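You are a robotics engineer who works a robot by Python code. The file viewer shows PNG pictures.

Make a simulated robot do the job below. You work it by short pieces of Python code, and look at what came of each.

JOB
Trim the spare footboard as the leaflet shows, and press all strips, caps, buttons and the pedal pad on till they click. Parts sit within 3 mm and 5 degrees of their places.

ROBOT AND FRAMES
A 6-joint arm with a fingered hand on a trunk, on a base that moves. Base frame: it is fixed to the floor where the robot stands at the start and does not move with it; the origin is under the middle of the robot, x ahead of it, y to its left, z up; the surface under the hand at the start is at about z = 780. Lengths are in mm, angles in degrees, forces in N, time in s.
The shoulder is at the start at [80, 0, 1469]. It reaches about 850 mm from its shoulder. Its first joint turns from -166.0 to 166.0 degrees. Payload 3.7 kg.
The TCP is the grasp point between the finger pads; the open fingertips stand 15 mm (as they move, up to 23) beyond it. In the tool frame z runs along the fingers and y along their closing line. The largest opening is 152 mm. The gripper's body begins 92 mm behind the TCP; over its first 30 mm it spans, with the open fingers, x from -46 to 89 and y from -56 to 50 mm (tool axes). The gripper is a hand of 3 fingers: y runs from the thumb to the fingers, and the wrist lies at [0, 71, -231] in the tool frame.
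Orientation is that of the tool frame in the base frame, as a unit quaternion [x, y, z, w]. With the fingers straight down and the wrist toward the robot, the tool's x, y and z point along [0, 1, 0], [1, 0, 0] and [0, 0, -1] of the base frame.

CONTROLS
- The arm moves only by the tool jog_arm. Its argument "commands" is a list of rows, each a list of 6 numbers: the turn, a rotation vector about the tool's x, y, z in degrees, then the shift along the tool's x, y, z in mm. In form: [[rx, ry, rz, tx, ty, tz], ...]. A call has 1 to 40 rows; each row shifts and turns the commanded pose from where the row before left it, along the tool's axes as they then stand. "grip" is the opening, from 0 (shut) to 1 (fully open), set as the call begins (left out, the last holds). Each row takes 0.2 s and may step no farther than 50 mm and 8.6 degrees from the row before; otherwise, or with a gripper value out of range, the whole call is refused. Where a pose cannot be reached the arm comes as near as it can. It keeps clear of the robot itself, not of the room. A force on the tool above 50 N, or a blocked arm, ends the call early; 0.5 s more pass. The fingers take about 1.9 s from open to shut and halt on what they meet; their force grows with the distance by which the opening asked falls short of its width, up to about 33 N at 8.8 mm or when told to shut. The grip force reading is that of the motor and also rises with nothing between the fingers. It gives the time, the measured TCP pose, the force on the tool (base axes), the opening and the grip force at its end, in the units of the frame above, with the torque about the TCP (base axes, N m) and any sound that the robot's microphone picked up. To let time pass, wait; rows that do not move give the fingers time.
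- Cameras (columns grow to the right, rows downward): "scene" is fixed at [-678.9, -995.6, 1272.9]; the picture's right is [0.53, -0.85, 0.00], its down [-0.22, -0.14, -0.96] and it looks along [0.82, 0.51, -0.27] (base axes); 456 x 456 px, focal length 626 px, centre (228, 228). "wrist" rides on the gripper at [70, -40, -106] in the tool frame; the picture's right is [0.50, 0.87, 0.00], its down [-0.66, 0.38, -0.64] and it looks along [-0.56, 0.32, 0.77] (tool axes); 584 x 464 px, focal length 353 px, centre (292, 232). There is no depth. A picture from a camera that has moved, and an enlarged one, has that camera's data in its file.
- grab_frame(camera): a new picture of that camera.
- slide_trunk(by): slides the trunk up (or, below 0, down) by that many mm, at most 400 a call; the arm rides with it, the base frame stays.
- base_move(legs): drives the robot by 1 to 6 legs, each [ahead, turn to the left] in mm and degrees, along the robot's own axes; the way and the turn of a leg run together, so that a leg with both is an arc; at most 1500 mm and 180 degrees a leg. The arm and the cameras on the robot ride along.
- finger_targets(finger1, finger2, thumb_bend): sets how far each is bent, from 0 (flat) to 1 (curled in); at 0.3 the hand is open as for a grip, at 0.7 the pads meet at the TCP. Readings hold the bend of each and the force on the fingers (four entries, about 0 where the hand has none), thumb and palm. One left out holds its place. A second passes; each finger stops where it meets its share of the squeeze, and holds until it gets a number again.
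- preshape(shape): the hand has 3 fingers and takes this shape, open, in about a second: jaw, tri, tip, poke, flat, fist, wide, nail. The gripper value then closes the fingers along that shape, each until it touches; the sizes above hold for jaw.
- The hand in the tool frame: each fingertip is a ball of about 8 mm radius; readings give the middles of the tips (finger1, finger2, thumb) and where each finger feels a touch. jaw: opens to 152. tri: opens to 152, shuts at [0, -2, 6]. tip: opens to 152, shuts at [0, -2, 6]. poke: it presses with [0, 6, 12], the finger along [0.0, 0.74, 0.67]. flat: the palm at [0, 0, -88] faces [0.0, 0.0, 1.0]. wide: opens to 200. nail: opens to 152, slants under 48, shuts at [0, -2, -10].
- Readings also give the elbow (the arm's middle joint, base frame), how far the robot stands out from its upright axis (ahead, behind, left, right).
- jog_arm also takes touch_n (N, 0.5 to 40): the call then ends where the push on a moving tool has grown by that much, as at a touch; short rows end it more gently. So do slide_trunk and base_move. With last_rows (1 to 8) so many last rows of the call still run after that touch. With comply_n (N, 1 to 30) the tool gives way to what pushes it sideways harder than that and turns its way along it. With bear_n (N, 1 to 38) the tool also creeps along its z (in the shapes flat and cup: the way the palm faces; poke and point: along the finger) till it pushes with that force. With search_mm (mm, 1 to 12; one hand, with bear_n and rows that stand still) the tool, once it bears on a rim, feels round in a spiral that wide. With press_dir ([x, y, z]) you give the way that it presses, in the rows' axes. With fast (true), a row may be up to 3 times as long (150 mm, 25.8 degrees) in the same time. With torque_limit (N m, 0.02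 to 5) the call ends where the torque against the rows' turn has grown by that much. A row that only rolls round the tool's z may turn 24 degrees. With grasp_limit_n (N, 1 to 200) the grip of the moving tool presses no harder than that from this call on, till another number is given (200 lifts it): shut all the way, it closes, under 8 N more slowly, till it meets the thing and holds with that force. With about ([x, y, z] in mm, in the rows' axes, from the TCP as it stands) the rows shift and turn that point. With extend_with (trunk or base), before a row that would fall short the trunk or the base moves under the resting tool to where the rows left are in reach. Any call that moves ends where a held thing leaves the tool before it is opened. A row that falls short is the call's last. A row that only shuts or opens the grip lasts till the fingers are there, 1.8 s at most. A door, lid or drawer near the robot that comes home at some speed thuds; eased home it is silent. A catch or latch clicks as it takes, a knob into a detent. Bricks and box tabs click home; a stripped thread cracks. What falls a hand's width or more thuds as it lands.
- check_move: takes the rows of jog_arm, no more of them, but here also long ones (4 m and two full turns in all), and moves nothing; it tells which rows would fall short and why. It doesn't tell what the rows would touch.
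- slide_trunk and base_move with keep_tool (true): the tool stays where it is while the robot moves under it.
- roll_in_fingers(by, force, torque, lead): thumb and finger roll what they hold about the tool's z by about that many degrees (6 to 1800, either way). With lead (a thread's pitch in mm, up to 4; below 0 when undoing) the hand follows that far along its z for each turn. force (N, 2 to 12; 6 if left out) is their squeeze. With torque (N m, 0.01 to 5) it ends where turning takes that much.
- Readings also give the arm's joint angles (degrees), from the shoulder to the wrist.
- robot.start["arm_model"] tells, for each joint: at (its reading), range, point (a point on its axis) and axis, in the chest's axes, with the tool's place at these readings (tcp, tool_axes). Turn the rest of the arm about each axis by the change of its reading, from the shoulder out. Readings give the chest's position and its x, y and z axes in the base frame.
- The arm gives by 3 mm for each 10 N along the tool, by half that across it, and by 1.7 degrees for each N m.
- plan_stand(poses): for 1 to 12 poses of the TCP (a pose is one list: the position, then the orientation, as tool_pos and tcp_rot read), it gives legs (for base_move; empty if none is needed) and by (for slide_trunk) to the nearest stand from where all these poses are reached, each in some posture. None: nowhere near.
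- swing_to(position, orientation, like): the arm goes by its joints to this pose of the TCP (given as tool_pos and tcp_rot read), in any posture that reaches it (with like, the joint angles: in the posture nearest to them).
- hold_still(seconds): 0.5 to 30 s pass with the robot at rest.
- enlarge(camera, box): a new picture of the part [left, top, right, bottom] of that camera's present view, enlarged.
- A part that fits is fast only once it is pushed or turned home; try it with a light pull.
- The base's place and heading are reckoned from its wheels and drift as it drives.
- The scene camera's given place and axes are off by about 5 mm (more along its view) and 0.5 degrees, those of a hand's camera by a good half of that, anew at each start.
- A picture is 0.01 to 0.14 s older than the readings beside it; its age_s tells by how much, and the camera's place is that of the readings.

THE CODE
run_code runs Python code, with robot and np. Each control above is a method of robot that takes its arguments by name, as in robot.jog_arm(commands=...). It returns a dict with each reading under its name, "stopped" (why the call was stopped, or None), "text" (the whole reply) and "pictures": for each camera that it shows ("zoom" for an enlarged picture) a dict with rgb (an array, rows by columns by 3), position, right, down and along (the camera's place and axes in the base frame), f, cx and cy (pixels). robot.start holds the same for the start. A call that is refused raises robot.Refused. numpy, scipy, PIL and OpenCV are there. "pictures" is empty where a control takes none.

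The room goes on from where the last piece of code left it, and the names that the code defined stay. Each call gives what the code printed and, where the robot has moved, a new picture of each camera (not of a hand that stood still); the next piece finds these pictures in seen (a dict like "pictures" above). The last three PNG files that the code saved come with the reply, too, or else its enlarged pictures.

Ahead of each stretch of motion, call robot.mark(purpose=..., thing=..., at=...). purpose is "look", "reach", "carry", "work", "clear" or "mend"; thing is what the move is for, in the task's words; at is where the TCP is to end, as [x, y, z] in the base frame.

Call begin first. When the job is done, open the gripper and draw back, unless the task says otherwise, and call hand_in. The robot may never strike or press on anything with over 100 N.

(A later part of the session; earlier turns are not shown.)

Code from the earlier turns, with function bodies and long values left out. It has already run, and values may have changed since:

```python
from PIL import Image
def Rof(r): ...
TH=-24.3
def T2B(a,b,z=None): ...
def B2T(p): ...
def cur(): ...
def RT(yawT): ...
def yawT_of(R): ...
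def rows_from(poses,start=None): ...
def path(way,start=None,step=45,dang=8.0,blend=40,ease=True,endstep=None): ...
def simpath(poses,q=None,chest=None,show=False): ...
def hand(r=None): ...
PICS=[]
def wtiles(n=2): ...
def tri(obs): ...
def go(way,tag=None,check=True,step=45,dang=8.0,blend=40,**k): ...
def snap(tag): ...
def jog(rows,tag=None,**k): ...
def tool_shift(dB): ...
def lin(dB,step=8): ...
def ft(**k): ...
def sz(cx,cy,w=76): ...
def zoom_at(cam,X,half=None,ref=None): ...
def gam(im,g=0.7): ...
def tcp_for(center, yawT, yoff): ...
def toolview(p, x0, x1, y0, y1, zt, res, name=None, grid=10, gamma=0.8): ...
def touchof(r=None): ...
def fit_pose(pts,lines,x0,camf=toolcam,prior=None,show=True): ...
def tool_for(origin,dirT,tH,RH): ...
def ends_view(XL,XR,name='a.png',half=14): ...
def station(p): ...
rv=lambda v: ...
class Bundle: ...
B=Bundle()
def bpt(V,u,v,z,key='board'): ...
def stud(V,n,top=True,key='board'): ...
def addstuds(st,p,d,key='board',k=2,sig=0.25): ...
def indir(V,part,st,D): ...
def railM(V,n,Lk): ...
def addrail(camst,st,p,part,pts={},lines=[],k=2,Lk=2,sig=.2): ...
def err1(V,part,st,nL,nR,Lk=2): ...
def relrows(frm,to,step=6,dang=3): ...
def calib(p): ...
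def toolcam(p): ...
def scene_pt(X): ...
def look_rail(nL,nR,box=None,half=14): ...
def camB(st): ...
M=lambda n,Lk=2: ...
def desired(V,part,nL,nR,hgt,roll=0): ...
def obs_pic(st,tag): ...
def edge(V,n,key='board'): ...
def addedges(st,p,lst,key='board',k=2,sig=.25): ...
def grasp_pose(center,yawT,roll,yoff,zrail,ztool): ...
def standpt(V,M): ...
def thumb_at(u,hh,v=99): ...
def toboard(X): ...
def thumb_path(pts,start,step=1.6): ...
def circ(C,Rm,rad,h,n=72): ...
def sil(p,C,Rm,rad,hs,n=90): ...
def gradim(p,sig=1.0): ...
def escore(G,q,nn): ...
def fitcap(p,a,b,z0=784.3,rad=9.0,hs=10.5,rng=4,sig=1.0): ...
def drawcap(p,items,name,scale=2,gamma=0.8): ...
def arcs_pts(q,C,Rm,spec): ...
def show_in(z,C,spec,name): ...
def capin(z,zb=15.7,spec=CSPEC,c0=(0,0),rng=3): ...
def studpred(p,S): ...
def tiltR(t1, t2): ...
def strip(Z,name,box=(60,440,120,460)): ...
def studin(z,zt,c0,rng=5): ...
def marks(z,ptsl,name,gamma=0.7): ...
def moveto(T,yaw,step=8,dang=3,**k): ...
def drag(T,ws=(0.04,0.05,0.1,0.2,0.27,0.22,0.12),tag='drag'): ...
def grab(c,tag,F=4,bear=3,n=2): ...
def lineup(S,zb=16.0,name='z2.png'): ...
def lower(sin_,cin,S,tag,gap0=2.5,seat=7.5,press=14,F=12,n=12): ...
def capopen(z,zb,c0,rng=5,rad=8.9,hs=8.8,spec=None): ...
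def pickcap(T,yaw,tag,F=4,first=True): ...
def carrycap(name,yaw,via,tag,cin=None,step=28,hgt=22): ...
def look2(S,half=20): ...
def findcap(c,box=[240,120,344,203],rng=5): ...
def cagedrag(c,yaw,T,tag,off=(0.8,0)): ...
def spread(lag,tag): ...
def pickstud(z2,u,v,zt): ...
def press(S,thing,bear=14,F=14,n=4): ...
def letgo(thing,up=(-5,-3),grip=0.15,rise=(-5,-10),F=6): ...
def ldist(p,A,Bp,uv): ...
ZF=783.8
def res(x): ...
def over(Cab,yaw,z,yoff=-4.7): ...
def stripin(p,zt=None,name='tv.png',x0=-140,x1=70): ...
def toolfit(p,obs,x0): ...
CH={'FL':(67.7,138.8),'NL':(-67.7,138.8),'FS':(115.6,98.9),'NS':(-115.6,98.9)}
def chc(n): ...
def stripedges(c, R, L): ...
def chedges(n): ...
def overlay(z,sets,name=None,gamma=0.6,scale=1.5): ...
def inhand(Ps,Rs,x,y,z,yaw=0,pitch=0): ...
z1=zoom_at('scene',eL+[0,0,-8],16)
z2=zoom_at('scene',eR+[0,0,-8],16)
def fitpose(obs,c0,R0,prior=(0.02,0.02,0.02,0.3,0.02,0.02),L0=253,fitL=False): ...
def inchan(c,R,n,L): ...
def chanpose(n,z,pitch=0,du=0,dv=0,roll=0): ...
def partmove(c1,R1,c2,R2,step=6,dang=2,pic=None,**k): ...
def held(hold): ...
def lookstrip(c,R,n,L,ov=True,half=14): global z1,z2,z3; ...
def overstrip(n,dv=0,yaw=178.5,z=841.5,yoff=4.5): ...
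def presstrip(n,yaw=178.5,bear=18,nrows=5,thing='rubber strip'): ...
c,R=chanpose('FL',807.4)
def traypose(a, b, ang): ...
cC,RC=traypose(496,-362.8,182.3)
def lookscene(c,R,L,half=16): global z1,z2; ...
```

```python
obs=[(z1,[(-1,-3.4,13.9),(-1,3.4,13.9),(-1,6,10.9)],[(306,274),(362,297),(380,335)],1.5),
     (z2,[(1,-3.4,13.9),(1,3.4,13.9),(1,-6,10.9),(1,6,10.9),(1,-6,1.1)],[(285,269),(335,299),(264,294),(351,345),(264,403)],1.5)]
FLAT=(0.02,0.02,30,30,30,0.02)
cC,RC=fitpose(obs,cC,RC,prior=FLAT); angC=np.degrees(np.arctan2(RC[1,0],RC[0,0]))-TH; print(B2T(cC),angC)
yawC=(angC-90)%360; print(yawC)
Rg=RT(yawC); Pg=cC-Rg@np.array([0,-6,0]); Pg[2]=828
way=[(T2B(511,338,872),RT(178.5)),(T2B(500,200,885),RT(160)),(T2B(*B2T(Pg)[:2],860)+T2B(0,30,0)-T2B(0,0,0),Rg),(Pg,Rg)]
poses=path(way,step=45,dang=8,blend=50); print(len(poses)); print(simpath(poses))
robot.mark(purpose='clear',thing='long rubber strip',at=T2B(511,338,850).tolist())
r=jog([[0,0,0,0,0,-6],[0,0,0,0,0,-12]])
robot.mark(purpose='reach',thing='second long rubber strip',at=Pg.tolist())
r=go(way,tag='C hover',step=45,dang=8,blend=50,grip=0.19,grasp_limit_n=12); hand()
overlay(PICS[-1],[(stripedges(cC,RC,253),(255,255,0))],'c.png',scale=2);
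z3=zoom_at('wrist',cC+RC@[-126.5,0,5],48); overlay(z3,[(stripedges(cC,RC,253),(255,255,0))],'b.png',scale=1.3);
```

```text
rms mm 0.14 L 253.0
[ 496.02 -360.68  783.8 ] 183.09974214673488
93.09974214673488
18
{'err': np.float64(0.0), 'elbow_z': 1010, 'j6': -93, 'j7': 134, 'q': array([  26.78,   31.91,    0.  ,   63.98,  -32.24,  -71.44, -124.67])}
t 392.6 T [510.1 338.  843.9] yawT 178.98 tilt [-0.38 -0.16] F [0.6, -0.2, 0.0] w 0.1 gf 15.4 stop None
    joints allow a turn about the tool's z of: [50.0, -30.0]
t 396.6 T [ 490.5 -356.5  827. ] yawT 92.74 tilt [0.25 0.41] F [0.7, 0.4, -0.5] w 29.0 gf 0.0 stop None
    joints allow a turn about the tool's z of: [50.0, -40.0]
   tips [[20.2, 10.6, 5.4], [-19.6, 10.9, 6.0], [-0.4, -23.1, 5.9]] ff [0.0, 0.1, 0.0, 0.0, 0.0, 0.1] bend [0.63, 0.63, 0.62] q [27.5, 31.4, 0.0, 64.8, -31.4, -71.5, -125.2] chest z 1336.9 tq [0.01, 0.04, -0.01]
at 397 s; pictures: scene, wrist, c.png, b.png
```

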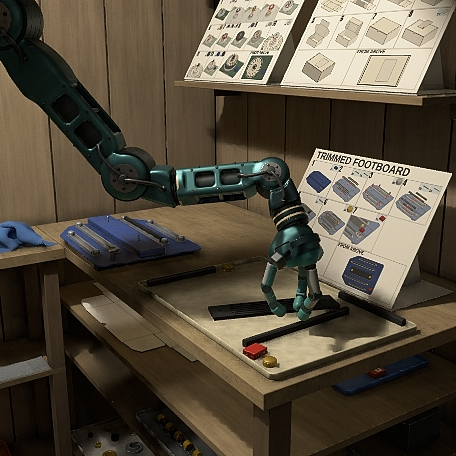

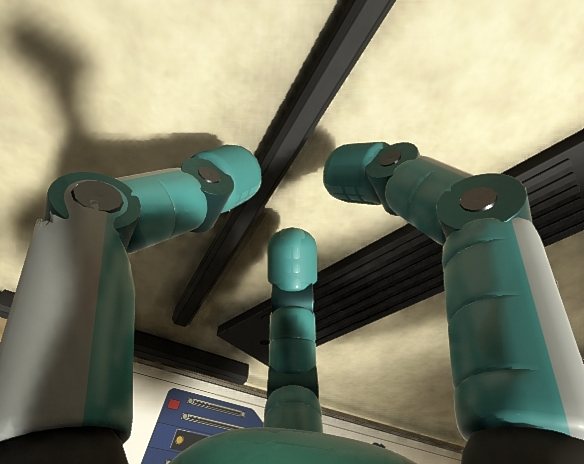

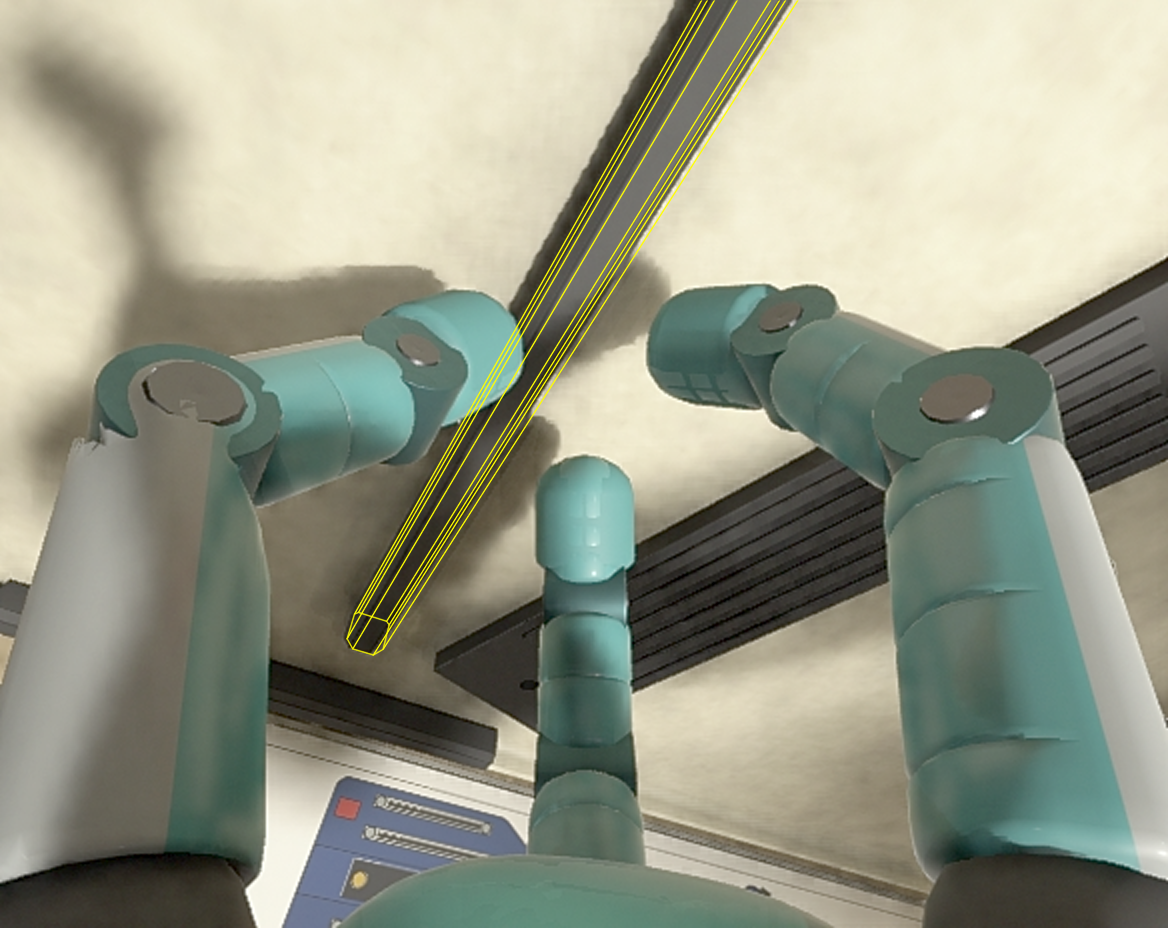

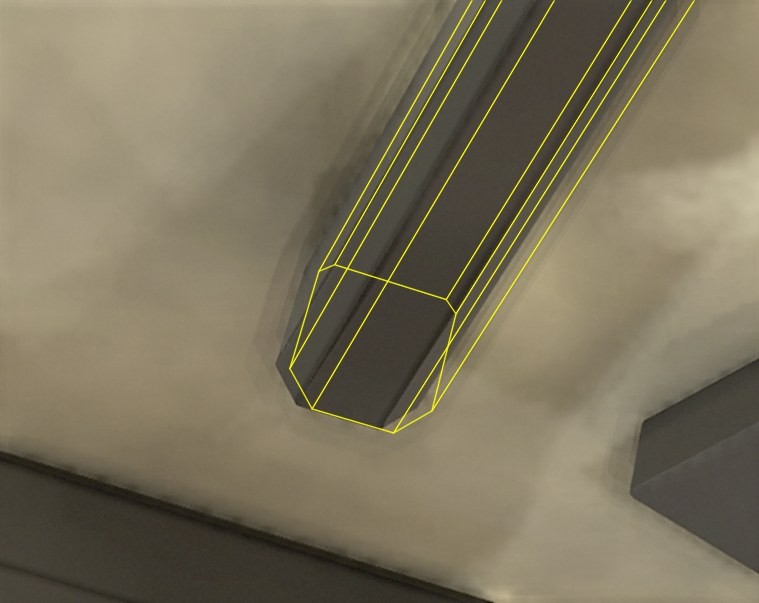

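```python
ZD1=zoom_at('wrist',T2B(664,-288,790),40); PD1=PICS[-1]
ZM1=zoom_at('wrist',T2B(618,-305,790),60)
cC=cC+T2B(0,-0.7,0)-T2B(0,0,0)
Pg=cC-Rg@np.array([0,-4.9,0]); Pg[2]=803.5
Ps,Rs=station(PICS[-1])
mid=Pg.copy(); mid[2]=815
poses=path([(mid,Rg),(Pg,Rg)],start=(Ps,Rs),step=10,dang=3,blend=8)
robot.mark(purpose='reach',thing='second long rubber strip',at=(Pg-[0,0,2.7]).tolist())
r=jog(rows_from(poses,(Ps,Rs)),tag='C down')
Ps,Rs=station(PICS[-1]); print(B2T(Ps),yawT_of(Rs),'strip in tool',Rs.T@(cC-Ps))
overlay(PICS[-1],[(stripedges(cC,RC,253),(255,255,0))],'c.png',scale=2);
```

```text
t 397.7 T [ 497.5 -354.9  803.9] yawT 93.21 tilt [ 0.14 -0.08] F [-1.0, -0.5, -0.3] w 29.0 gf 0.0 stop None
    joints allow a turn about the tool's z of: [40.0, -40.0]
[ 496.7  -355.59  803.45] 93.24508274181734 strip in tool [ 1.02 -5.7  19.66]
at 398 s; pictures: scene, wrist, c.png
```

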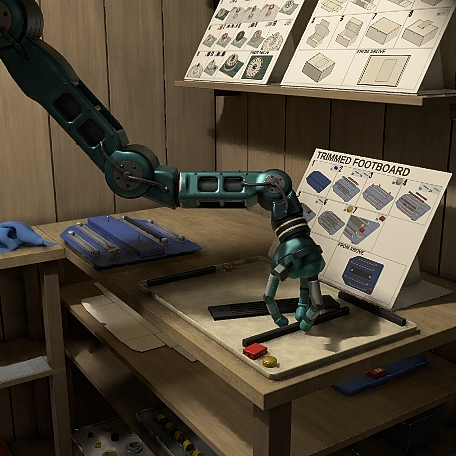

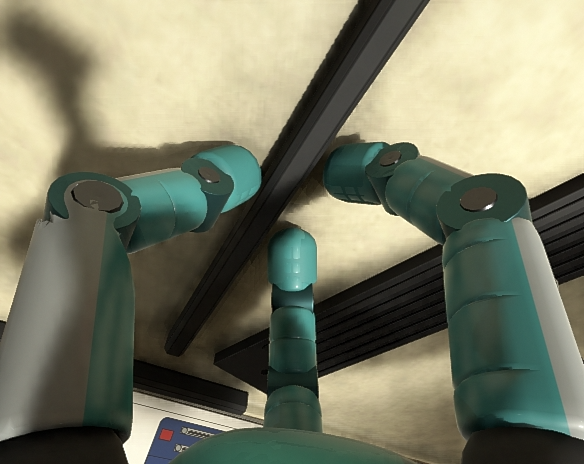

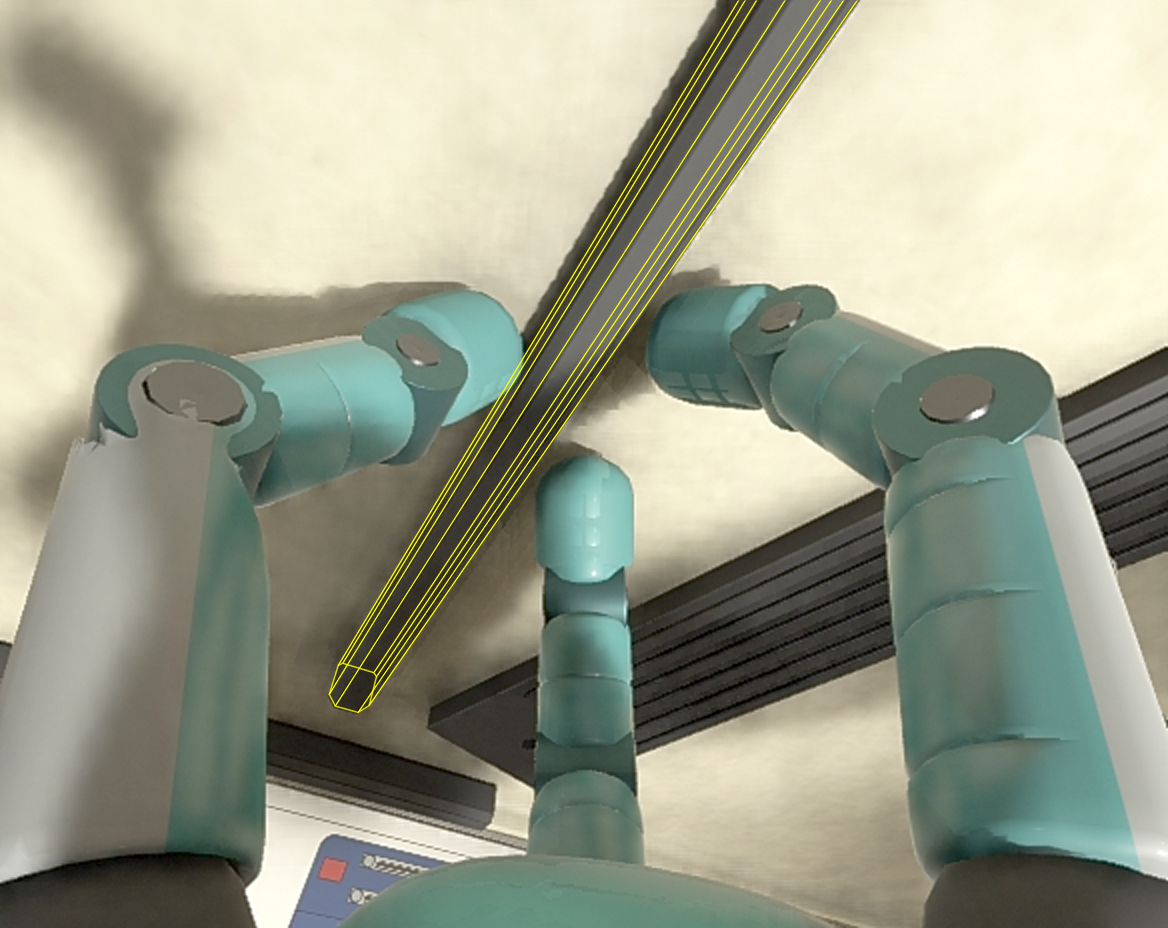

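```python
r=jog([[0,0,0,0.8,-0.6,2.5]])
r=jog([[0,0,0,0,0,0]]*2,grip=0.085,grasp_limit_n=9,tag='C gripped'); hand()
robot.mark(purpose='carry',thing='second long rubber strip',at=(cur()[0]+[0,0,12]).tolist())
r=jog([[0,0,0,0,0,-4],[0,0,0,0,0,-8]],tag='C lifted'); hand()
Ps,Rs=station(PICS[-1]); c,R=inhand(Ps,Rs,0,-4.9,17.0)
lookstrip(c,R,'NL',253,half=16)
overlay(PICS[-1],[(stripedges(c,R,253),(255,255,0))],'c.png',scale=2);
```

```text
t 398.2 T [ 495.8 -356.6  800.9] yawT 93.21 tilt [ 0.14 -0.08] F [0.8, -0.7, -0.5] w 29.0 gf 0.0 stop None
    joints allow a turn about the tool's z of: [40.0, -40.0]
t 399.4 T [ 495.8 -356.7  800.8] yawT 93.21 tilt [ 0.14 -0.08] F [0.4, -0.9, -0.3] w 20.6 gf 8.6 stop None
    mean force: [-0.02, -0.24, 0.15] | touch: [[11.5, -0.5, 5.3], [-11.0, 0.6, 4.6], [0.2, -11.8, 4.7]] | joints allow a turn about the tool's z of: [40.0, -40.0]
   tips [[10.8, 5.7, 3.3], [-10.9, 6.7, 4.2], [-0.4, -16.7, 6.0]] ff [4.3, 4.5, 0.0, 0.0, 8.9, 0.0] bend [0.69, 0.69, 0.64] q [27.1, 32.7, 0.0, 56.7, -33.3, -65.7, -121.3] chest z 1336.9 tq [0.01, 0.03, 0.02]
t 400.2 T [ 495.6 -356.1  812.1] yawT 93.21 tilt [ 0.14 -0.08] F [-0.3, 0.5, 0.2] w 20.6 gf 9.1 stop None
    touch: [[11.2, -0.7, 4.5], [-10.6, -0.6, 4.9], [0.0, -12.2, 5.3]] | joints allow a turn about the tool's z of: [40.0, -40.0]
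   tips [[10.8, 5.7, 3.3], [-10.9, 6.7, 4.2], [-0.2, -18.3, 6.3]] ff [4.4, 4.5, 0.1, 0.1, 8.9, 0.0] bend [0.69, 0.69, 0.64] q [27.2, 32.3, 0.0, 60.1, -32.7, -68.1, -123.1] chest z 1336.9 tq [-0.01, 0.01, -0.03]
at 400 s; pictures: scene, wrist, a.png, b.png, c.png
```

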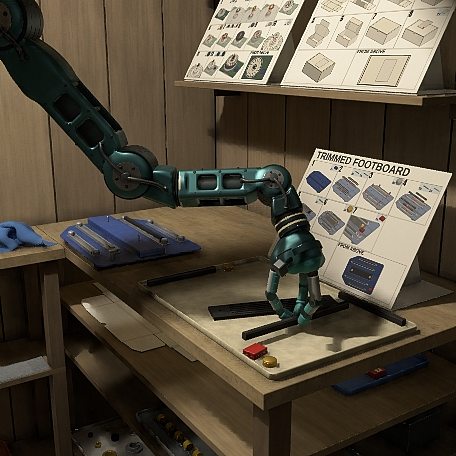

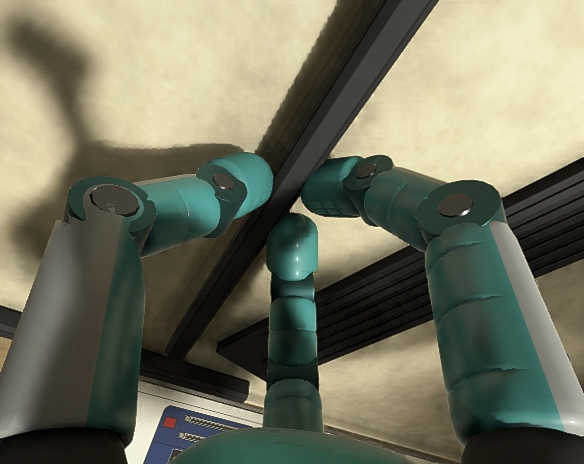

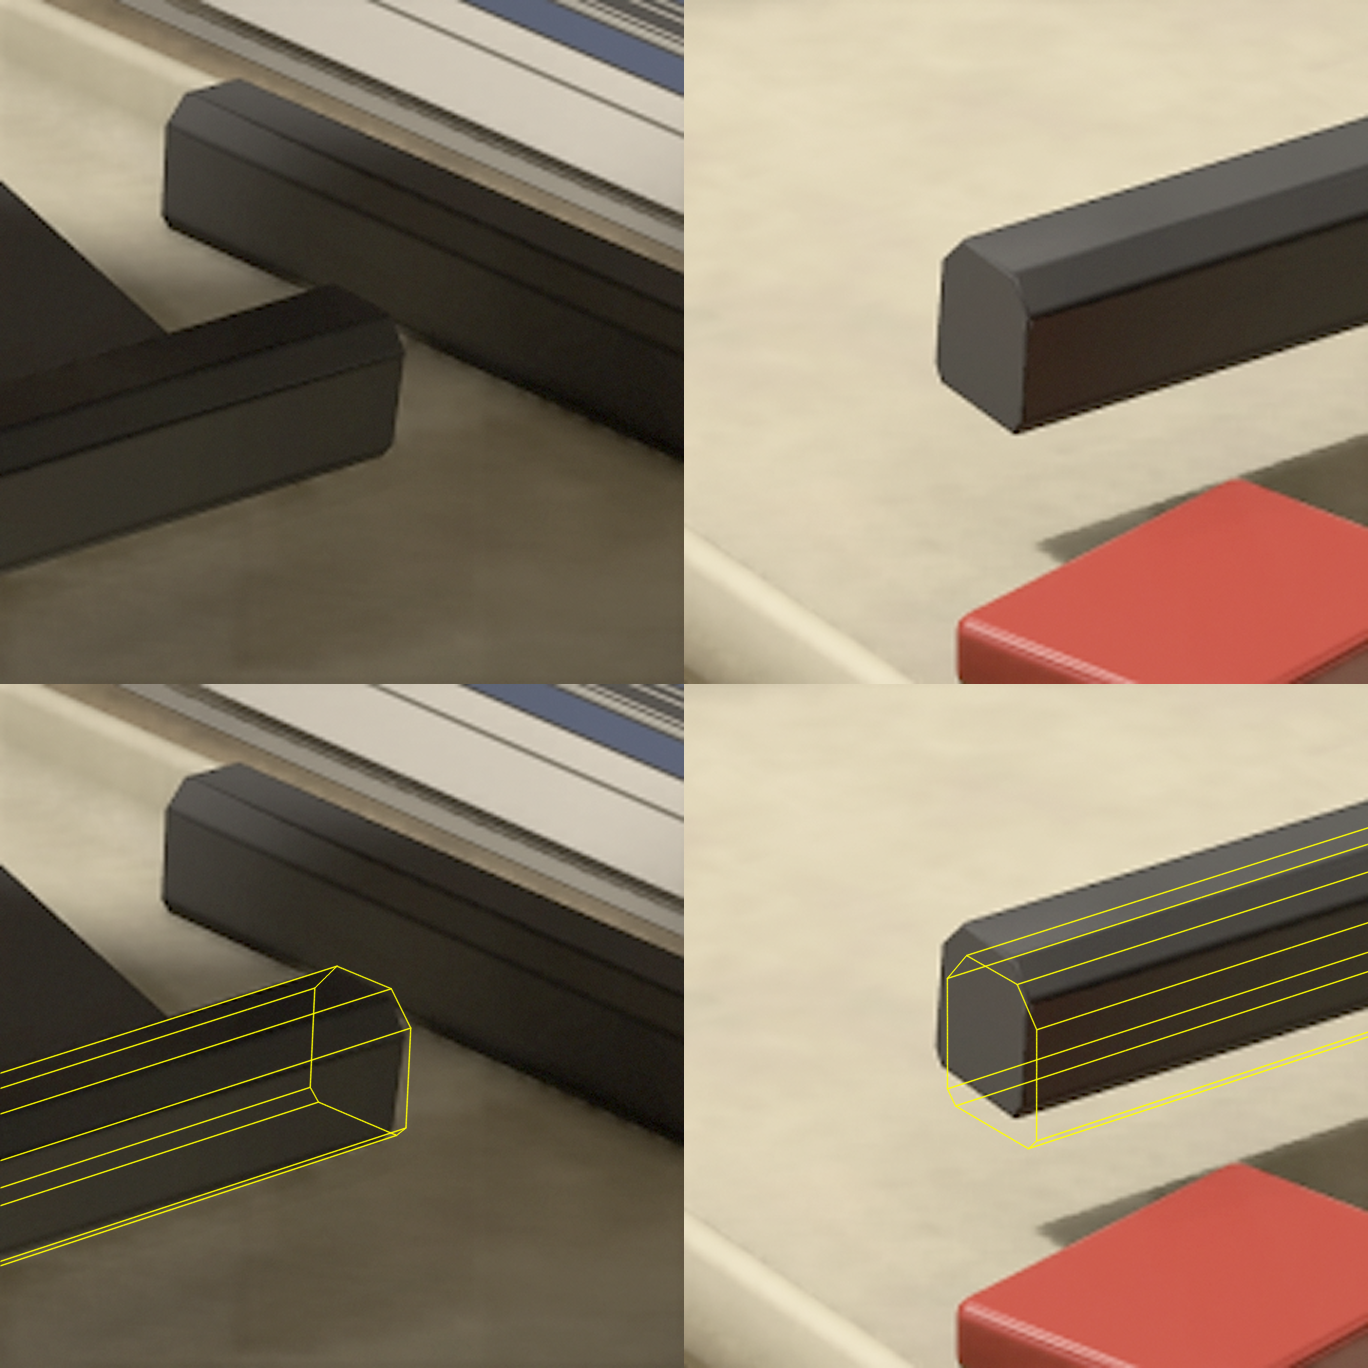

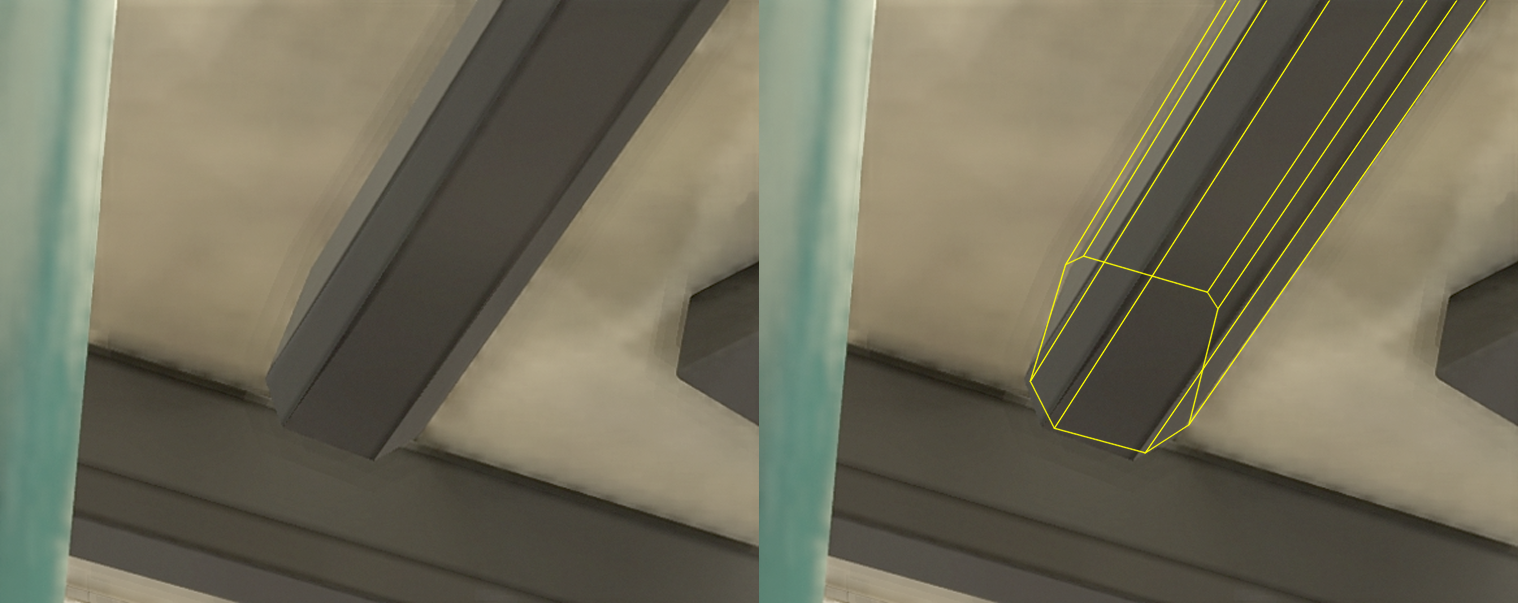

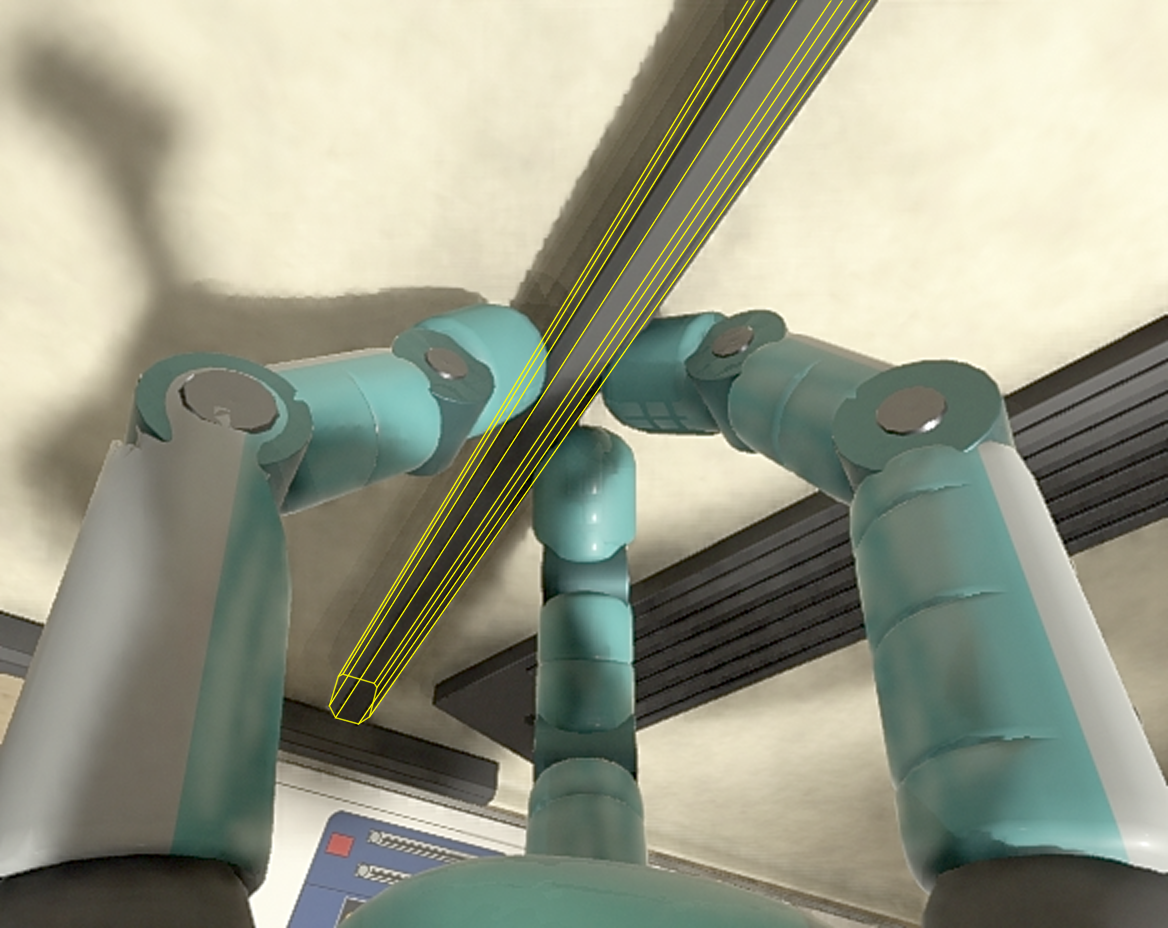

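```python
Rg=RT(178.5); Pg=chc('NL')-Rg@np.array([0,-5,0]); Pg[2]=846
way=[(T2B(492,-335,865),RT(95)),(T2B(410,150,885),RT(160)),(T2B(*B2T(Pg)[:2],878),Rg),(Pg,Rg)]
poses=path(way,step=28,dang=5,blend=50); print(len(poses)); print(simpath(poses))
robot.mark(purpose='carry',thing='second long rubber strip',at=Pg.tolist())
r=go(way,tag='C hover',step=28,dang=5,blend=50); hand()
Ps,Rs=station(PICS[-1]); c,R=inhand(Ps,Rs,0,-4.9,16.0); inchan(c,R,'NL',253)
lookstrip(c,R,'NL',253,half=14)
overlay(PICS[-1],[(stripedges(c,R,253),(255,255,0))],'c.png',scale=2);
```

```text
29
{'err': np.float64(0.0), 'elbow_z': 996, 'j6': -98, 'j7': 141, 'q': array([ -70.34,   18.43,    0.  ,   90.68,  -35.12,  -88.73, -122.38])}
t 406.4 T [367.6 342.5 842.5] yawT 178.21 tilt [-0.45 -0.25] F [-0.3, 0.3, -1.8] w 20.4 gf 8.7 stop None
    touch: [[10.0, 0.5, 5.9], [-9.7, -0.5, 6.3], [0.2, -13.2, 5.6]] | joints allow a turn about the tool's z of: [50.0, -40.0]
   tips [[10.0, 6.6, 3.3], [-9.8, 5.9, 3.4], [-0.2, -18.3, 6.3]] ff [4.2, 4.3, 0.0, 0.1, 8.7, 0.0] bend [0.7, 0.7, 0.64] q [-70.0, 19.0, 0.0, 89.4, -34.8, -88.4, -122.3] chest z 1337.3 tq [-0.02, 0.0, -0.02]
left du 1.88 dv -0.12 z 826.37
mid du 1.41 dv -0.12 z 826.98
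right du 0.94 dv -0.12 z 827.59
roll -0.4 pitch 0.28
at 406 s; pictures: scene, wrist, a.png, b.png, c.png
```

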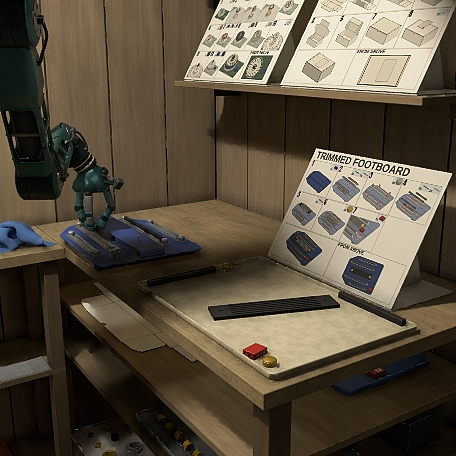

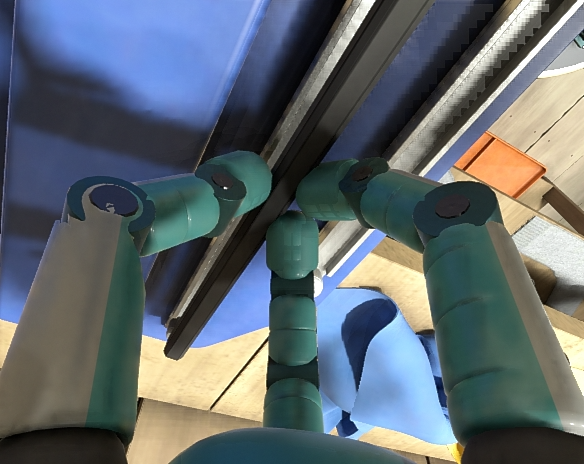

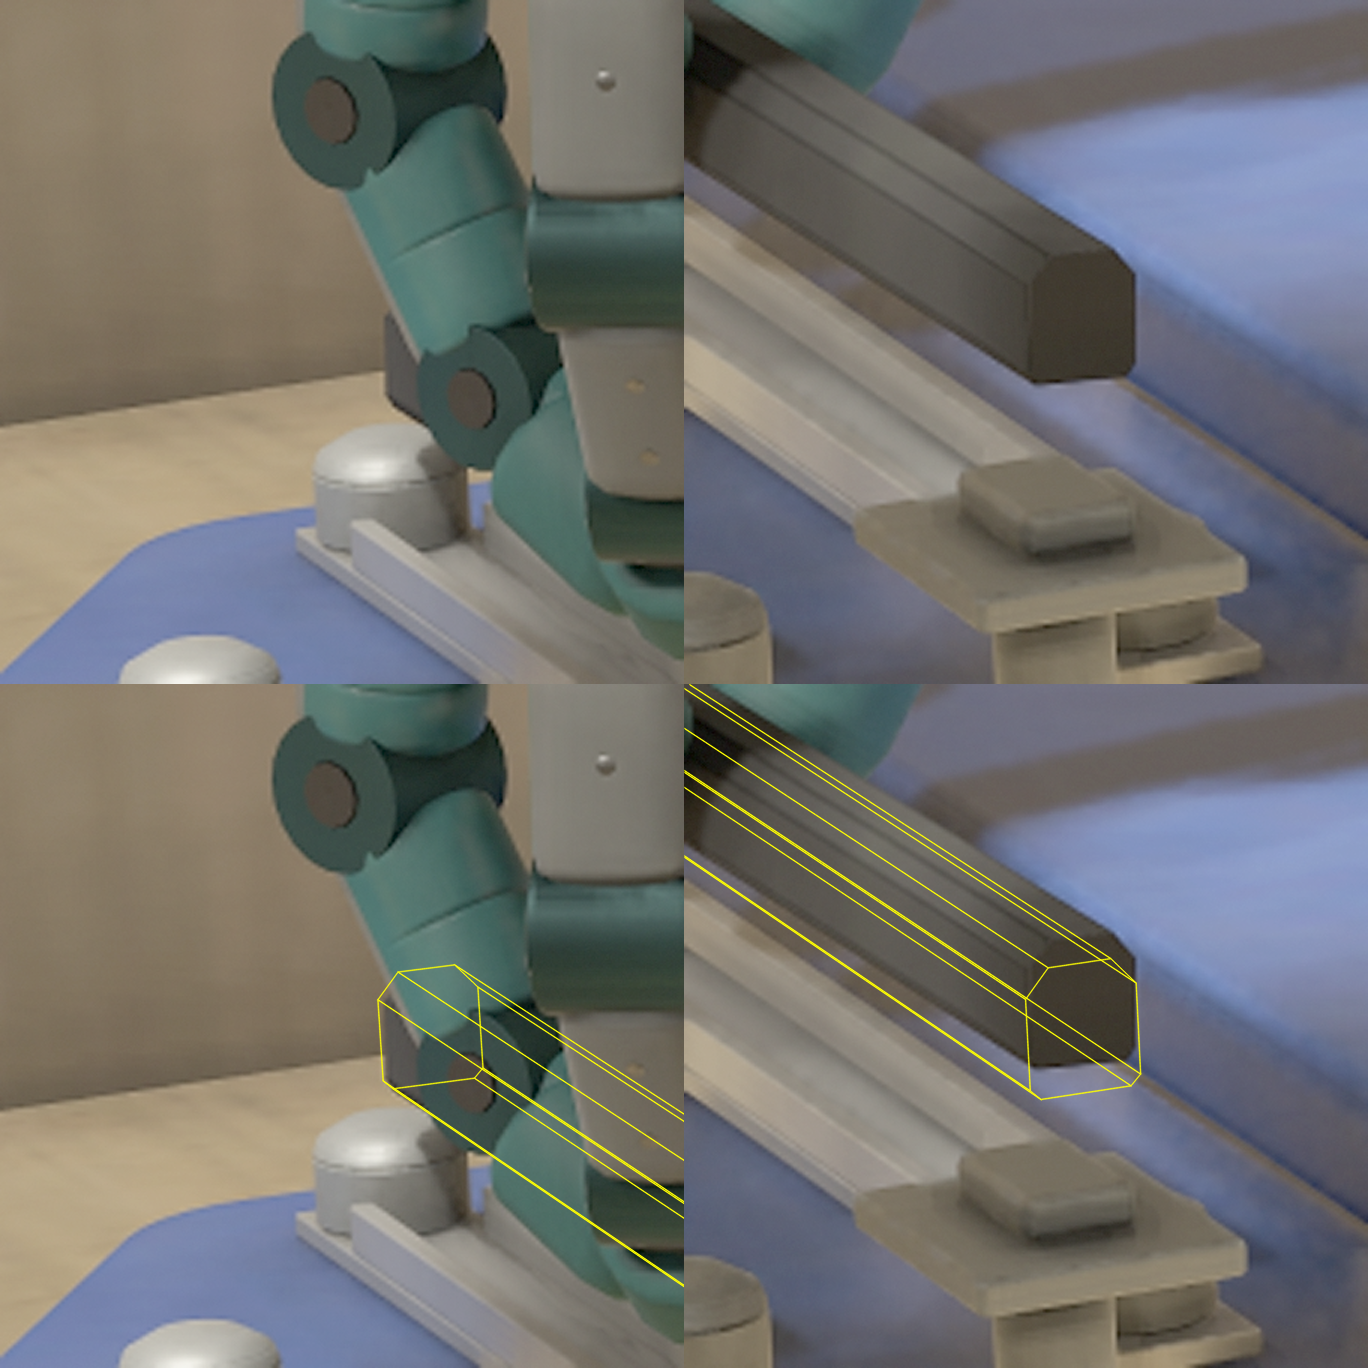

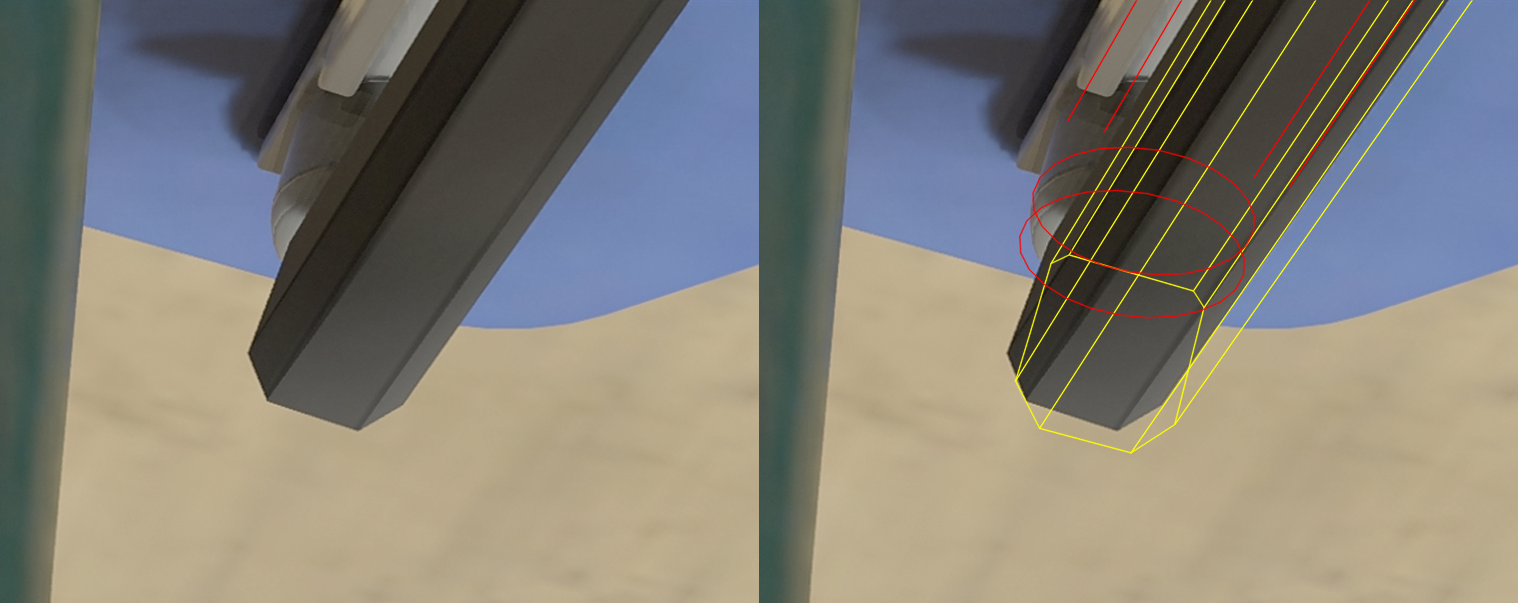

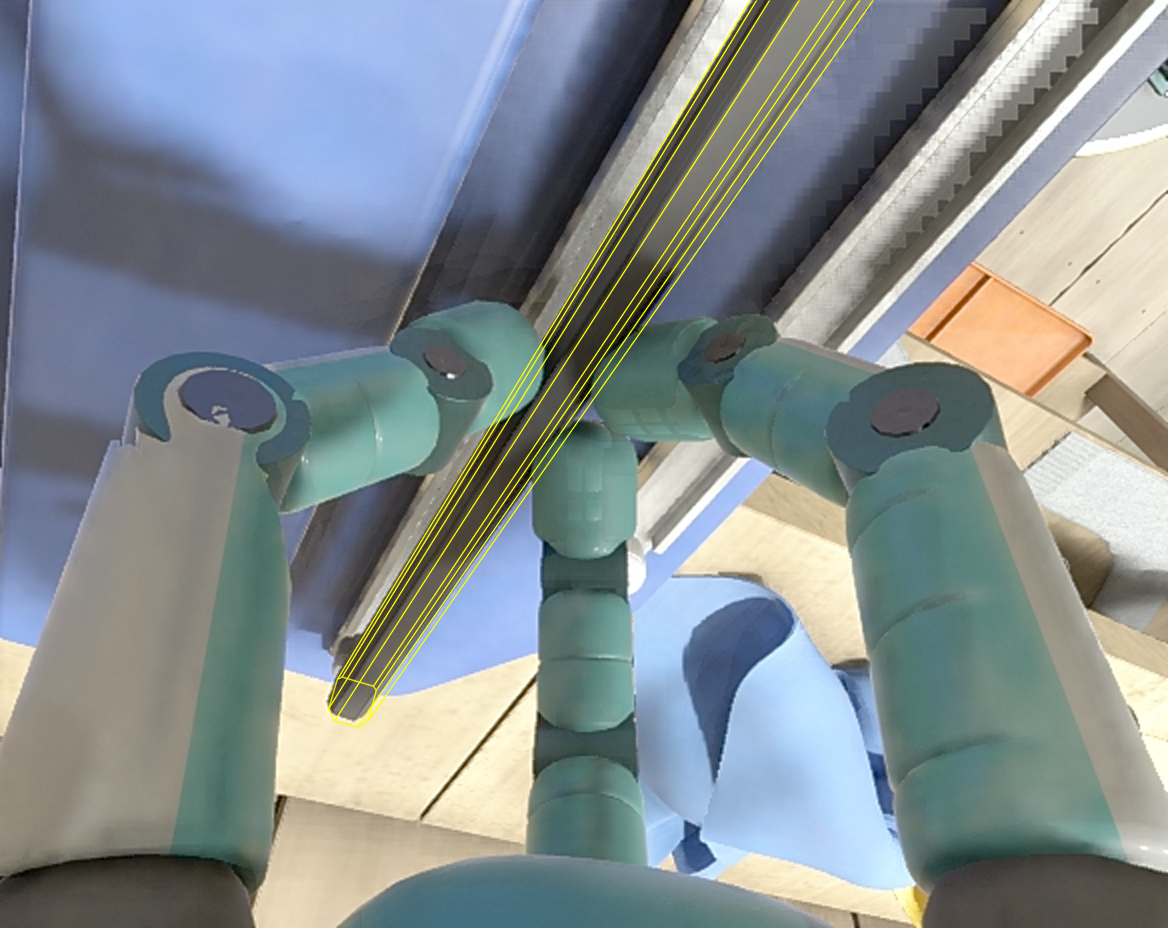

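```python
PR=[(1,-3.4,13.9),(1,3.4,13.9),(1,-6,10.9),(1,6,10.9),(1,-4.9,0),(1,4.9,0)]
PW=[(-1,3.4,13.9),(-1,-3.4,13.9),(-1,6,10.9),(-1,-6,10.9)]
obs=[(z2,PR,[(365,256),(428,250),(345,283),(451,273),(353,384),(442,376)],1.5),
     (z1,[(-1,-6,10.9),(-1,-6,1.1)],[(386,316),(386,397)],1.5),
     (z3,PW,[(268,401),(359,430),(248,353),(404,404)],1.3)]
c1,R1=fitpose(obs,c,R); inchan(c1,R1,'NL',253)
Ps,Rs=station(PICS[-1]); hold=(Rs.T@(c1-Ps),Rs.T@R1); print(hold[0])
c2,R2=chanpose('NL',819.0,pitch=1.9,dv=0,roll=-1.0)
r=partmove(c1,R1,c2,R2,tag='C low'); hand()
c,R=held(hold); inchan(c,R,'NL',253); lookstrip(c,R,'NL',253)
```

```text
rms mm 0.31 L 253.0
left du 2.47 dv -0.98 z 825.47
mid du 1.42 dv -0.95 z 828.14
right du 0.36 dv -0.92 z 830.81
roll -3.3 pitch 1.21
[ 0.84 -4.9  14.85]
t 407.2 T [367.4 345.  834.4] yawT 178.90 tilt [ 2.04 -1.07] F [0.0, 0.1, -0.7] w 20.4 gf 8.6 stop None
    touch: [[10.2, -0.8, 5.6], [-8.8, 0.7, 5.4], [-0.2, -13.4, 7.0]] | joints allow a turn about the tool's z of: [50.0, -40.0]
   tips [[10.0, 6.6, 3.3], [-10.2, 4.8, 2.5], [-0.2, -18.3, 6.3]] ff [4.2, 4.4, 0.1, 0.0, 8.8, 0.0] bend [0.7, 0.7, 0.64] q [-71.6, 18.3, 0.0, 87.8, -37.6, -86.4, -120.5] chest z 1337.3 tq [-0.01, 0.03, 0.04]
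left du 0.79 dv 1.61 z 815.64
mid du 0.98 dv 1.68 z 819.88
right du 1.16 dv 1.75 z 824.11
roll -0.8 pitch 1.92
at 407 s; pictures: scene, wrist, a.png, b.png
```

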